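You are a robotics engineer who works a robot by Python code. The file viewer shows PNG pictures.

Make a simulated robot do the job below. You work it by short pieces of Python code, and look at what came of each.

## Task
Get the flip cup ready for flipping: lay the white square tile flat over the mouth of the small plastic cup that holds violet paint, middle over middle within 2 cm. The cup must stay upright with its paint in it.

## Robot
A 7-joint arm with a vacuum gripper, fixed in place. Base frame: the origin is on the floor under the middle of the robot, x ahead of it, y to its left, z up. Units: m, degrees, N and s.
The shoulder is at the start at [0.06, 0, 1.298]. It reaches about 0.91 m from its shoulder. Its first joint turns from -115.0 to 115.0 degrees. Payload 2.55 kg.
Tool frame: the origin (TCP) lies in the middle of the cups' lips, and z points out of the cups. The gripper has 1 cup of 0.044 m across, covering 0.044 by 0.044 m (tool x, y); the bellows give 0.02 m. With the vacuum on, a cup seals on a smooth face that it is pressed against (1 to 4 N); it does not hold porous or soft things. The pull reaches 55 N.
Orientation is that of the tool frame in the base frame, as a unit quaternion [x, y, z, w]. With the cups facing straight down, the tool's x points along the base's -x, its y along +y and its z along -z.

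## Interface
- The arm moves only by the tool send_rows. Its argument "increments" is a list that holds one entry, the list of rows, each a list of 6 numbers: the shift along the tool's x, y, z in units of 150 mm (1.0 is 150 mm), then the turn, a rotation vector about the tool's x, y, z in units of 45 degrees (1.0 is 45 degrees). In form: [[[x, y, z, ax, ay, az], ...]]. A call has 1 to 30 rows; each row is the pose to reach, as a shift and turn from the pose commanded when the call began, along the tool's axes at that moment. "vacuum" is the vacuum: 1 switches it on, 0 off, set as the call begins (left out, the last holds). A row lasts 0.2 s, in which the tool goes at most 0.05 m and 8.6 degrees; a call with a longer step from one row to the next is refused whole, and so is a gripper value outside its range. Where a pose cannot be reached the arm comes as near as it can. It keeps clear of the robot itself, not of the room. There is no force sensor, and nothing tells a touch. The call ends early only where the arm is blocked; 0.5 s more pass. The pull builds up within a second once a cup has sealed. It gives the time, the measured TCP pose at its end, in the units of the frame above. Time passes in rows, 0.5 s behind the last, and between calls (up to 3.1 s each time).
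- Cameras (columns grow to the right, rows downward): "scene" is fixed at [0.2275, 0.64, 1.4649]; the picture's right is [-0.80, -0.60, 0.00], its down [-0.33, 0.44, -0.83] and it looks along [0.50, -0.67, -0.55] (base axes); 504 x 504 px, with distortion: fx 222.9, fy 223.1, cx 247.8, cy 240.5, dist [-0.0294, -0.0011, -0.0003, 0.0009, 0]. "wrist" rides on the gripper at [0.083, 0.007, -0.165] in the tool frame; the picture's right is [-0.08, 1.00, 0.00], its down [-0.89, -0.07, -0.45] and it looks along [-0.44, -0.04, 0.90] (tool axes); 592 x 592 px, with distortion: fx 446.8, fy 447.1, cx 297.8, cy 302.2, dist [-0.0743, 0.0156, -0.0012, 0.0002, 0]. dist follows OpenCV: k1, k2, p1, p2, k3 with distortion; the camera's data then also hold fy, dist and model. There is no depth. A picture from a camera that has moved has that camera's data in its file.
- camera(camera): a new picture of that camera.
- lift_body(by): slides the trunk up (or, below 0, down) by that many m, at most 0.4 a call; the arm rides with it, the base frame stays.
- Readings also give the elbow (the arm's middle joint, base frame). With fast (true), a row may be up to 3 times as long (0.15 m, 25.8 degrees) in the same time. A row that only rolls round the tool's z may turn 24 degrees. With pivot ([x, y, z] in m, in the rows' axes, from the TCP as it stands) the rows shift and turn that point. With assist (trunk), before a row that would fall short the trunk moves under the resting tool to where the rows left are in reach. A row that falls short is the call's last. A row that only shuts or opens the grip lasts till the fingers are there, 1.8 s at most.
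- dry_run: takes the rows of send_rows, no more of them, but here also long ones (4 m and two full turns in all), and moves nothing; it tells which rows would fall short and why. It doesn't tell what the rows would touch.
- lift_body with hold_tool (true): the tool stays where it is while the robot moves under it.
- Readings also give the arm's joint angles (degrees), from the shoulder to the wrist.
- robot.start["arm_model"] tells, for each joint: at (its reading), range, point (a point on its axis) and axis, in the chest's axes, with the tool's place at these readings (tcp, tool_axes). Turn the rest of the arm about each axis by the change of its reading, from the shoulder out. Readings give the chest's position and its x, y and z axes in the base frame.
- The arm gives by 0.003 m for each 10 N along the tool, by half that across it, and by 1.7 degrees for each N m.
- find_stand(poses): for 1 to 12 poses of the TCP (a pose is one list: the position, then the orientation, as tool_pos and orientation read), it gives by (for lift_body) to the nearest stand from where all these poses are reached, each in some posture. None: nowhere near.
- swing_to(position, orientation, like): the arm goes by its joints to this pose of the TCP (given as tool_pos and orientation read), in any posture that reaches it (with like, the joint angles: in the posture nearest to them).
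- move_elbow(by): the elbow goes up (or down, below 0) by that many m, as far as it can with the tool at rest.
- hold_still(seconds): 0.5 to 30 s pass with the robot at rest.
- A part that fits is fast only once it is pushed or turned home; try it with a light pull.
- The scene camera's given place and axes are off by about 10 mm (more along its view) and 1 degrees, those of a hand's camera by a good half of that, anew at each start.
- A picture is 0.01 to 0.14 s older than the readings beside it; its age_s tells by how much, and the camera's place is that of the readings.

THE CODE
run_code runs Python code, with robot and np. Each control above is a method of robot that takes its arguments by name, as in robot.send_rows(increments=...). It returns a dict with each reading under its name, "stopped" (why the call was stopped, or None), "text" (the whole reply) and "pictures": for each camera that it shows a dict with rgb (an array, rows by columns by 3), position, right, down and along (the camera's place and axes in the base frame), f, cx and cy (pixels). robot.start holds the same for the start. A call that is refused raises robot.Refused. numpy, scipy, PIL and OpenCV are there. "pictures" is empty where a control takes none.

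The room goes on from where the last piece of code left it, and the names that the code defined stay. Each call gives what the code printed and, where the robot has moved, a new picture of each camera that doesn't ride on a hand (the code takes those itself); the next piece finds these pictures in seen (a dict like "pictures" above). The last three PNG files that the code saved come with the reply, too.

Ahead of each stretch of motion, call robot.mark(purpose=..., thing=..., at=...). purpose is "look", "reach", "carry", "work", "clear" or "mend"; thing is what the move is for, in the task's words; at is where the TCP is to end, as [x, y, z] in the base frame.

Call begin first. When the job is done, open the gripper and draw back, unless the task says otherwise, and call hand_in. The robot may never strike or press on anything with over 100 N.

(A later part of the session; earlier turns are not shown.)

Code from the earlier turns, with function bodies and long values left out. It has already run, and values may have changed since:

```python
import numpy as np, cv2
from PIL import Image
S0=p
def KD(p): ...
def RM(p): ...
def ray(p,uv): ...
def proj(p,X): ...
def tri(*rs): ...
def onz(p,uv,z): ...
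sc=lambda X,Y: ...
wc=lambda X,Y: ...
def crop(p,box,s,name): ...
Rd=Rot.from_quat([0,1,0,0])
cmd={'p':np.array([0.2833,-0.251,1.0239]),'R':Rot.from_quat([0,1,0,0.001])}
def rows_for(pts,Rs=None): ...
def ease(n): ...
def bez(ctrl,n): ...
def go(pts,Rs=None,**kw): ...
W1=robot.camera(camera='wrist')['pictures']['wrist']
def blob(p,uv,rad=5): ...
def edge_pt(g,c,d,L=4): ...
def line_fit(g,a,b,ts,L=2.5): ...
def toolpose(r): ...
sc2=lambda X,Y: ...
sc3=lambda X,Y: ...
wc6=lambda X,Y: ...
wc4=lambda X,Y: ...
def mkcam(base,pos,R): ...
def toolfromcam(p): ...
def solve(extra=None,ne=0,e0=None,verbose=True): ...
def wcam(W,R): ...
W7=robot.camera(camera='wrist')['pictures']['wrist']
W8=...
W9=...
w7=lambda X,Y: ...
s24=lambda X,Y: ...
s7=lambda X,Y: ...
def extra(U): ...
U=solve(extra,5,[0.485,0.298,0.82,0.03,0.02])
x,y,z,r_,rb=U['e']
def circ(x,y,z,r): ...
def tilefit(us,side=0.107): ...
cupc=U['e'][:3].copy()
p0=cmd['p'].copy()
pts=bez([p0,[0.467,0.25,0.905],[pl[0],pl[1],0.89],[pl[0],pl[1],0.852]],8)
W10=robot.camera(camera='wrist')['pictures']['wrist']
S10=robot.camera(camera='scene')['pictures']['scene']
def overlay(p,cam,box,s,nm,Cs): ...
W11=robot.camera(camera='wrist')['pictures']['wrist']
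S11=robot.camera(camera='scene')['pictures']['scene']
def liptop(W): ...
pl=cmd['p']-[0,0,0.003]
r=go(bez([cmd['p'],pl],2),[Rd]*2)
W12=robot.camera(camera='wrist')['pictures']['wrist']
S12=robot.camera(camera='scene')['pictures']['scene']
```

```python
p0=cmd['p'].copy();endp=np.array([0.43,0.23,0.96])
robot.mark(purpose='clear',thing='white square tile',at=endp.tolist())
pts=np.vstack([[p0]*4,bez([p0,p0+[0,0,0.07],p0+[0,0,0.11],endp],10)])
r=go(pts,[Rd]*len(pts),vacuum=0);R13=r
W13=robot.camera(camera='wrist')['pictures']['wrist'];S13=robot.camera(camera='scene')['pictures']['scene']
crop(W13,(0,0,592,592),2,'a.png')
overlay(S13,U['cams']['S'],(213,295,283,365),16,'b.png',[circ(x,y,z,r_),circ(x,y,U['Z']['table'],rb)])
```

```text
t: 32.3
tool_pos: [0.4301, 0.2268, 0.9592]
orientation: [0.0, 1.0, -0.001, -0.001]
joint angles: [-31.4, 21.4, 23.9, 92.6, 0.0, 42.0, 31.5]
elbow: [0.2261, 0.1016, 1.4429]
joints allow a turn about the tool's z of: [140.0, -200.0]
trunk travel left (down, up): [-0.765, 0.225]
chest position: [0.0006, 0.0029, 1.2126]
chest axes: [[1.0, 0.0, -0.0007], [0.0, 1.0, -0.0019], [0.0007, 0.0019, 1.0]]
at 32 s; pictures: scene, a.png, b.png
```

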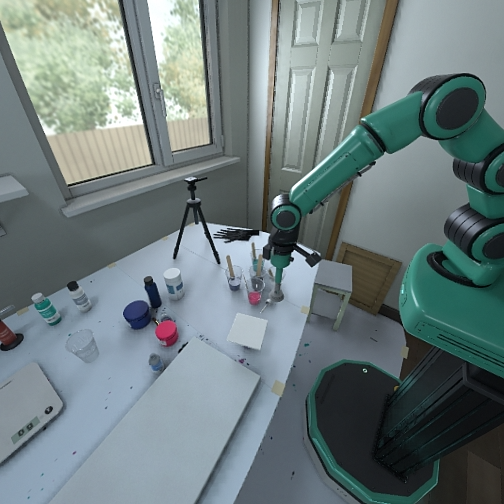

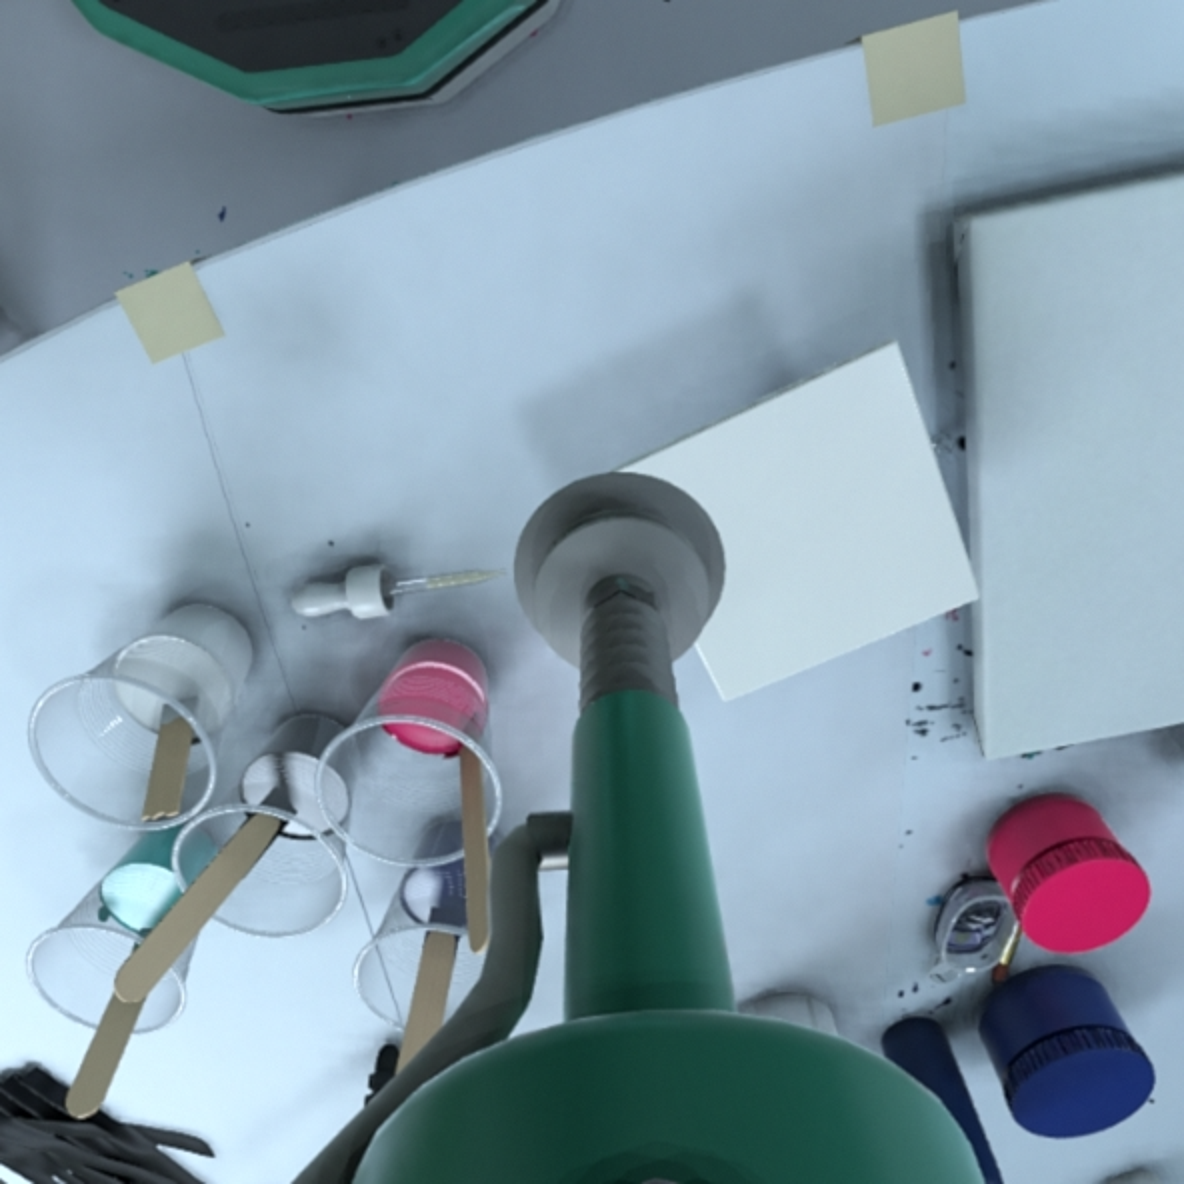

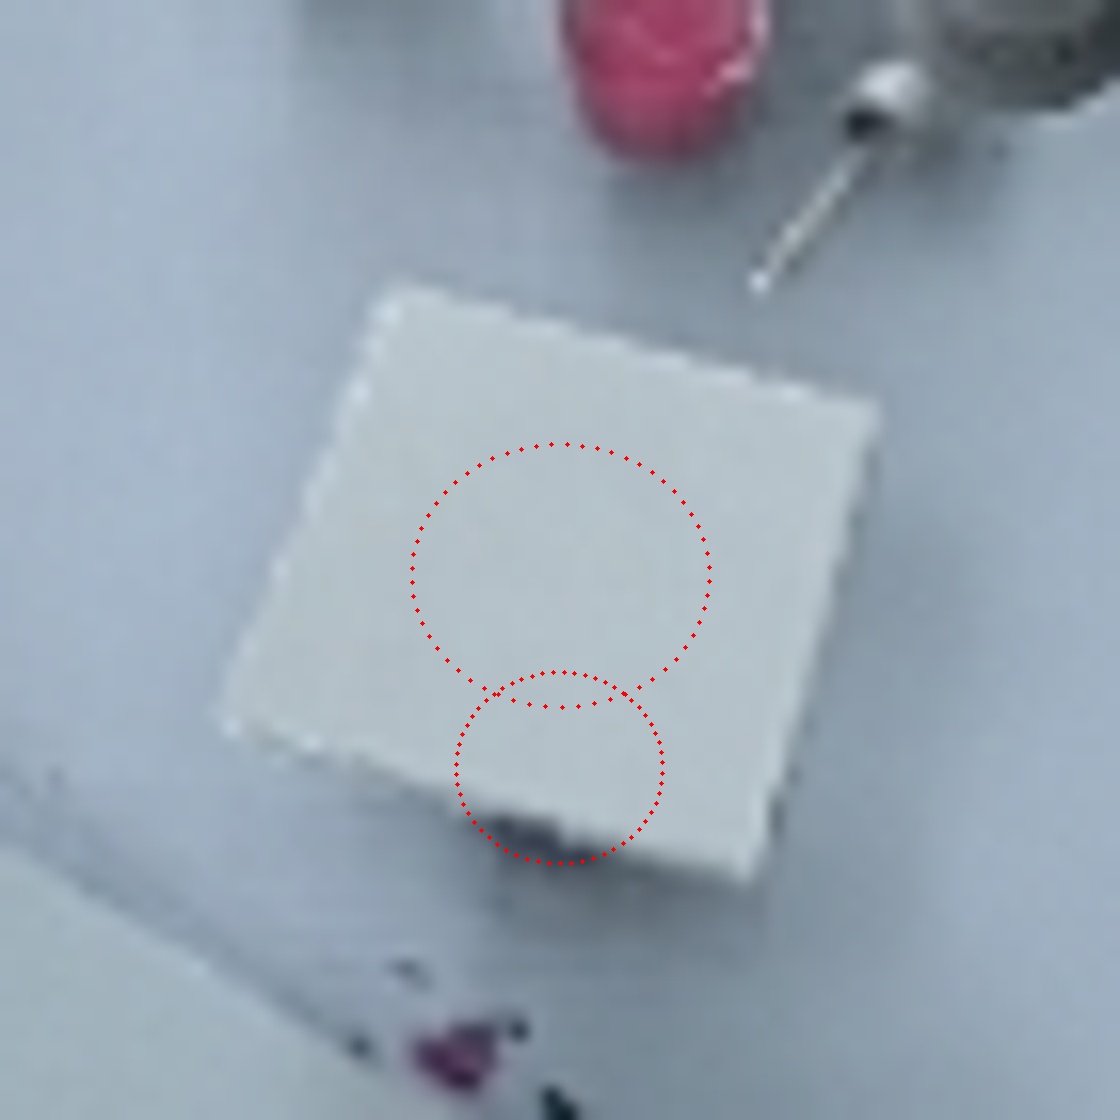

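```python
c=wcam(W13,R13);s16=lambda X,Y:(213+X/16-.5,295+Y/16-.5)
Cn=[tri(ray(c,wc(*a)),ray(U['cams']['S'],s16(*b))) for a,b in [((896,342),(748,884)),((978,597),(210,722)),((725,701),(392,280))]]
for q in Cn: print(q)
Q=np.array([onz(c,wc(*a),0.8238) for a in [(896,342),(978,597),(725,701)]])
mid=(Q[0]+Q[2])/2;print(mid,np.linalg.norm(Q[0]-Q[1]),np.linalg.norm(Q[2]-Q[1]),'offset',np.linalg.norm(mid[:2]-cupc[:2]))
d=np.abs(S13['rgb'].astype(int)-S0['rgb'].astype(int)).sum(2)
Image.fromarray(np.clip(d*3,0,255).astype(np.uint8)).resize((1008,1008)).save('a.png')
```

```text
(array([0.4158, 0.327 , 0.8194]), [0.0004, 0.0004])
(array([0.5157, 0.3646, 0.8212]), [0.0004, 0.0004])
(array([0.5535, 0.2645, 0.8229]), [0.0006, 0.0006])
[0.4834 0.295  0.8238] 0.10639113198156679 0.10610635445717652 offset 0.0014595617287634268
at 32 s; pictures: a.png
```

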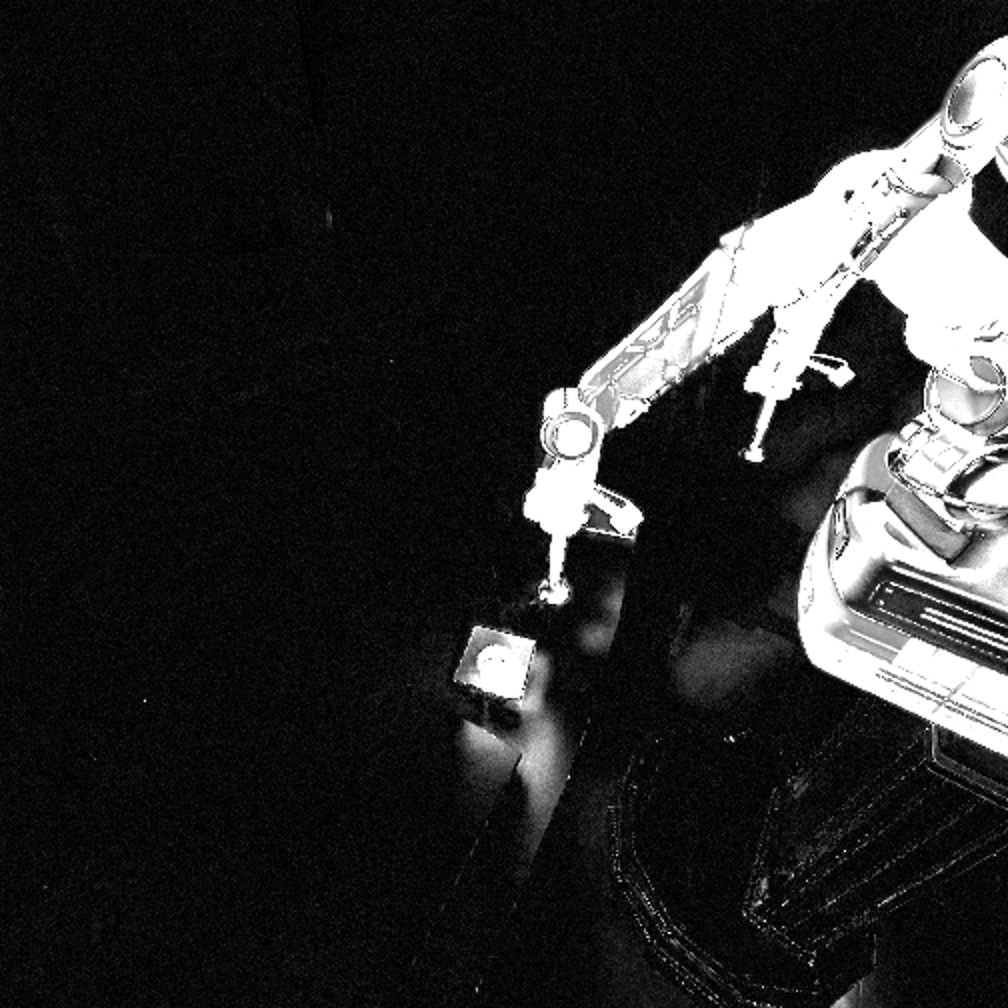

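Request:
hand_in()

```text
Handed in.
```

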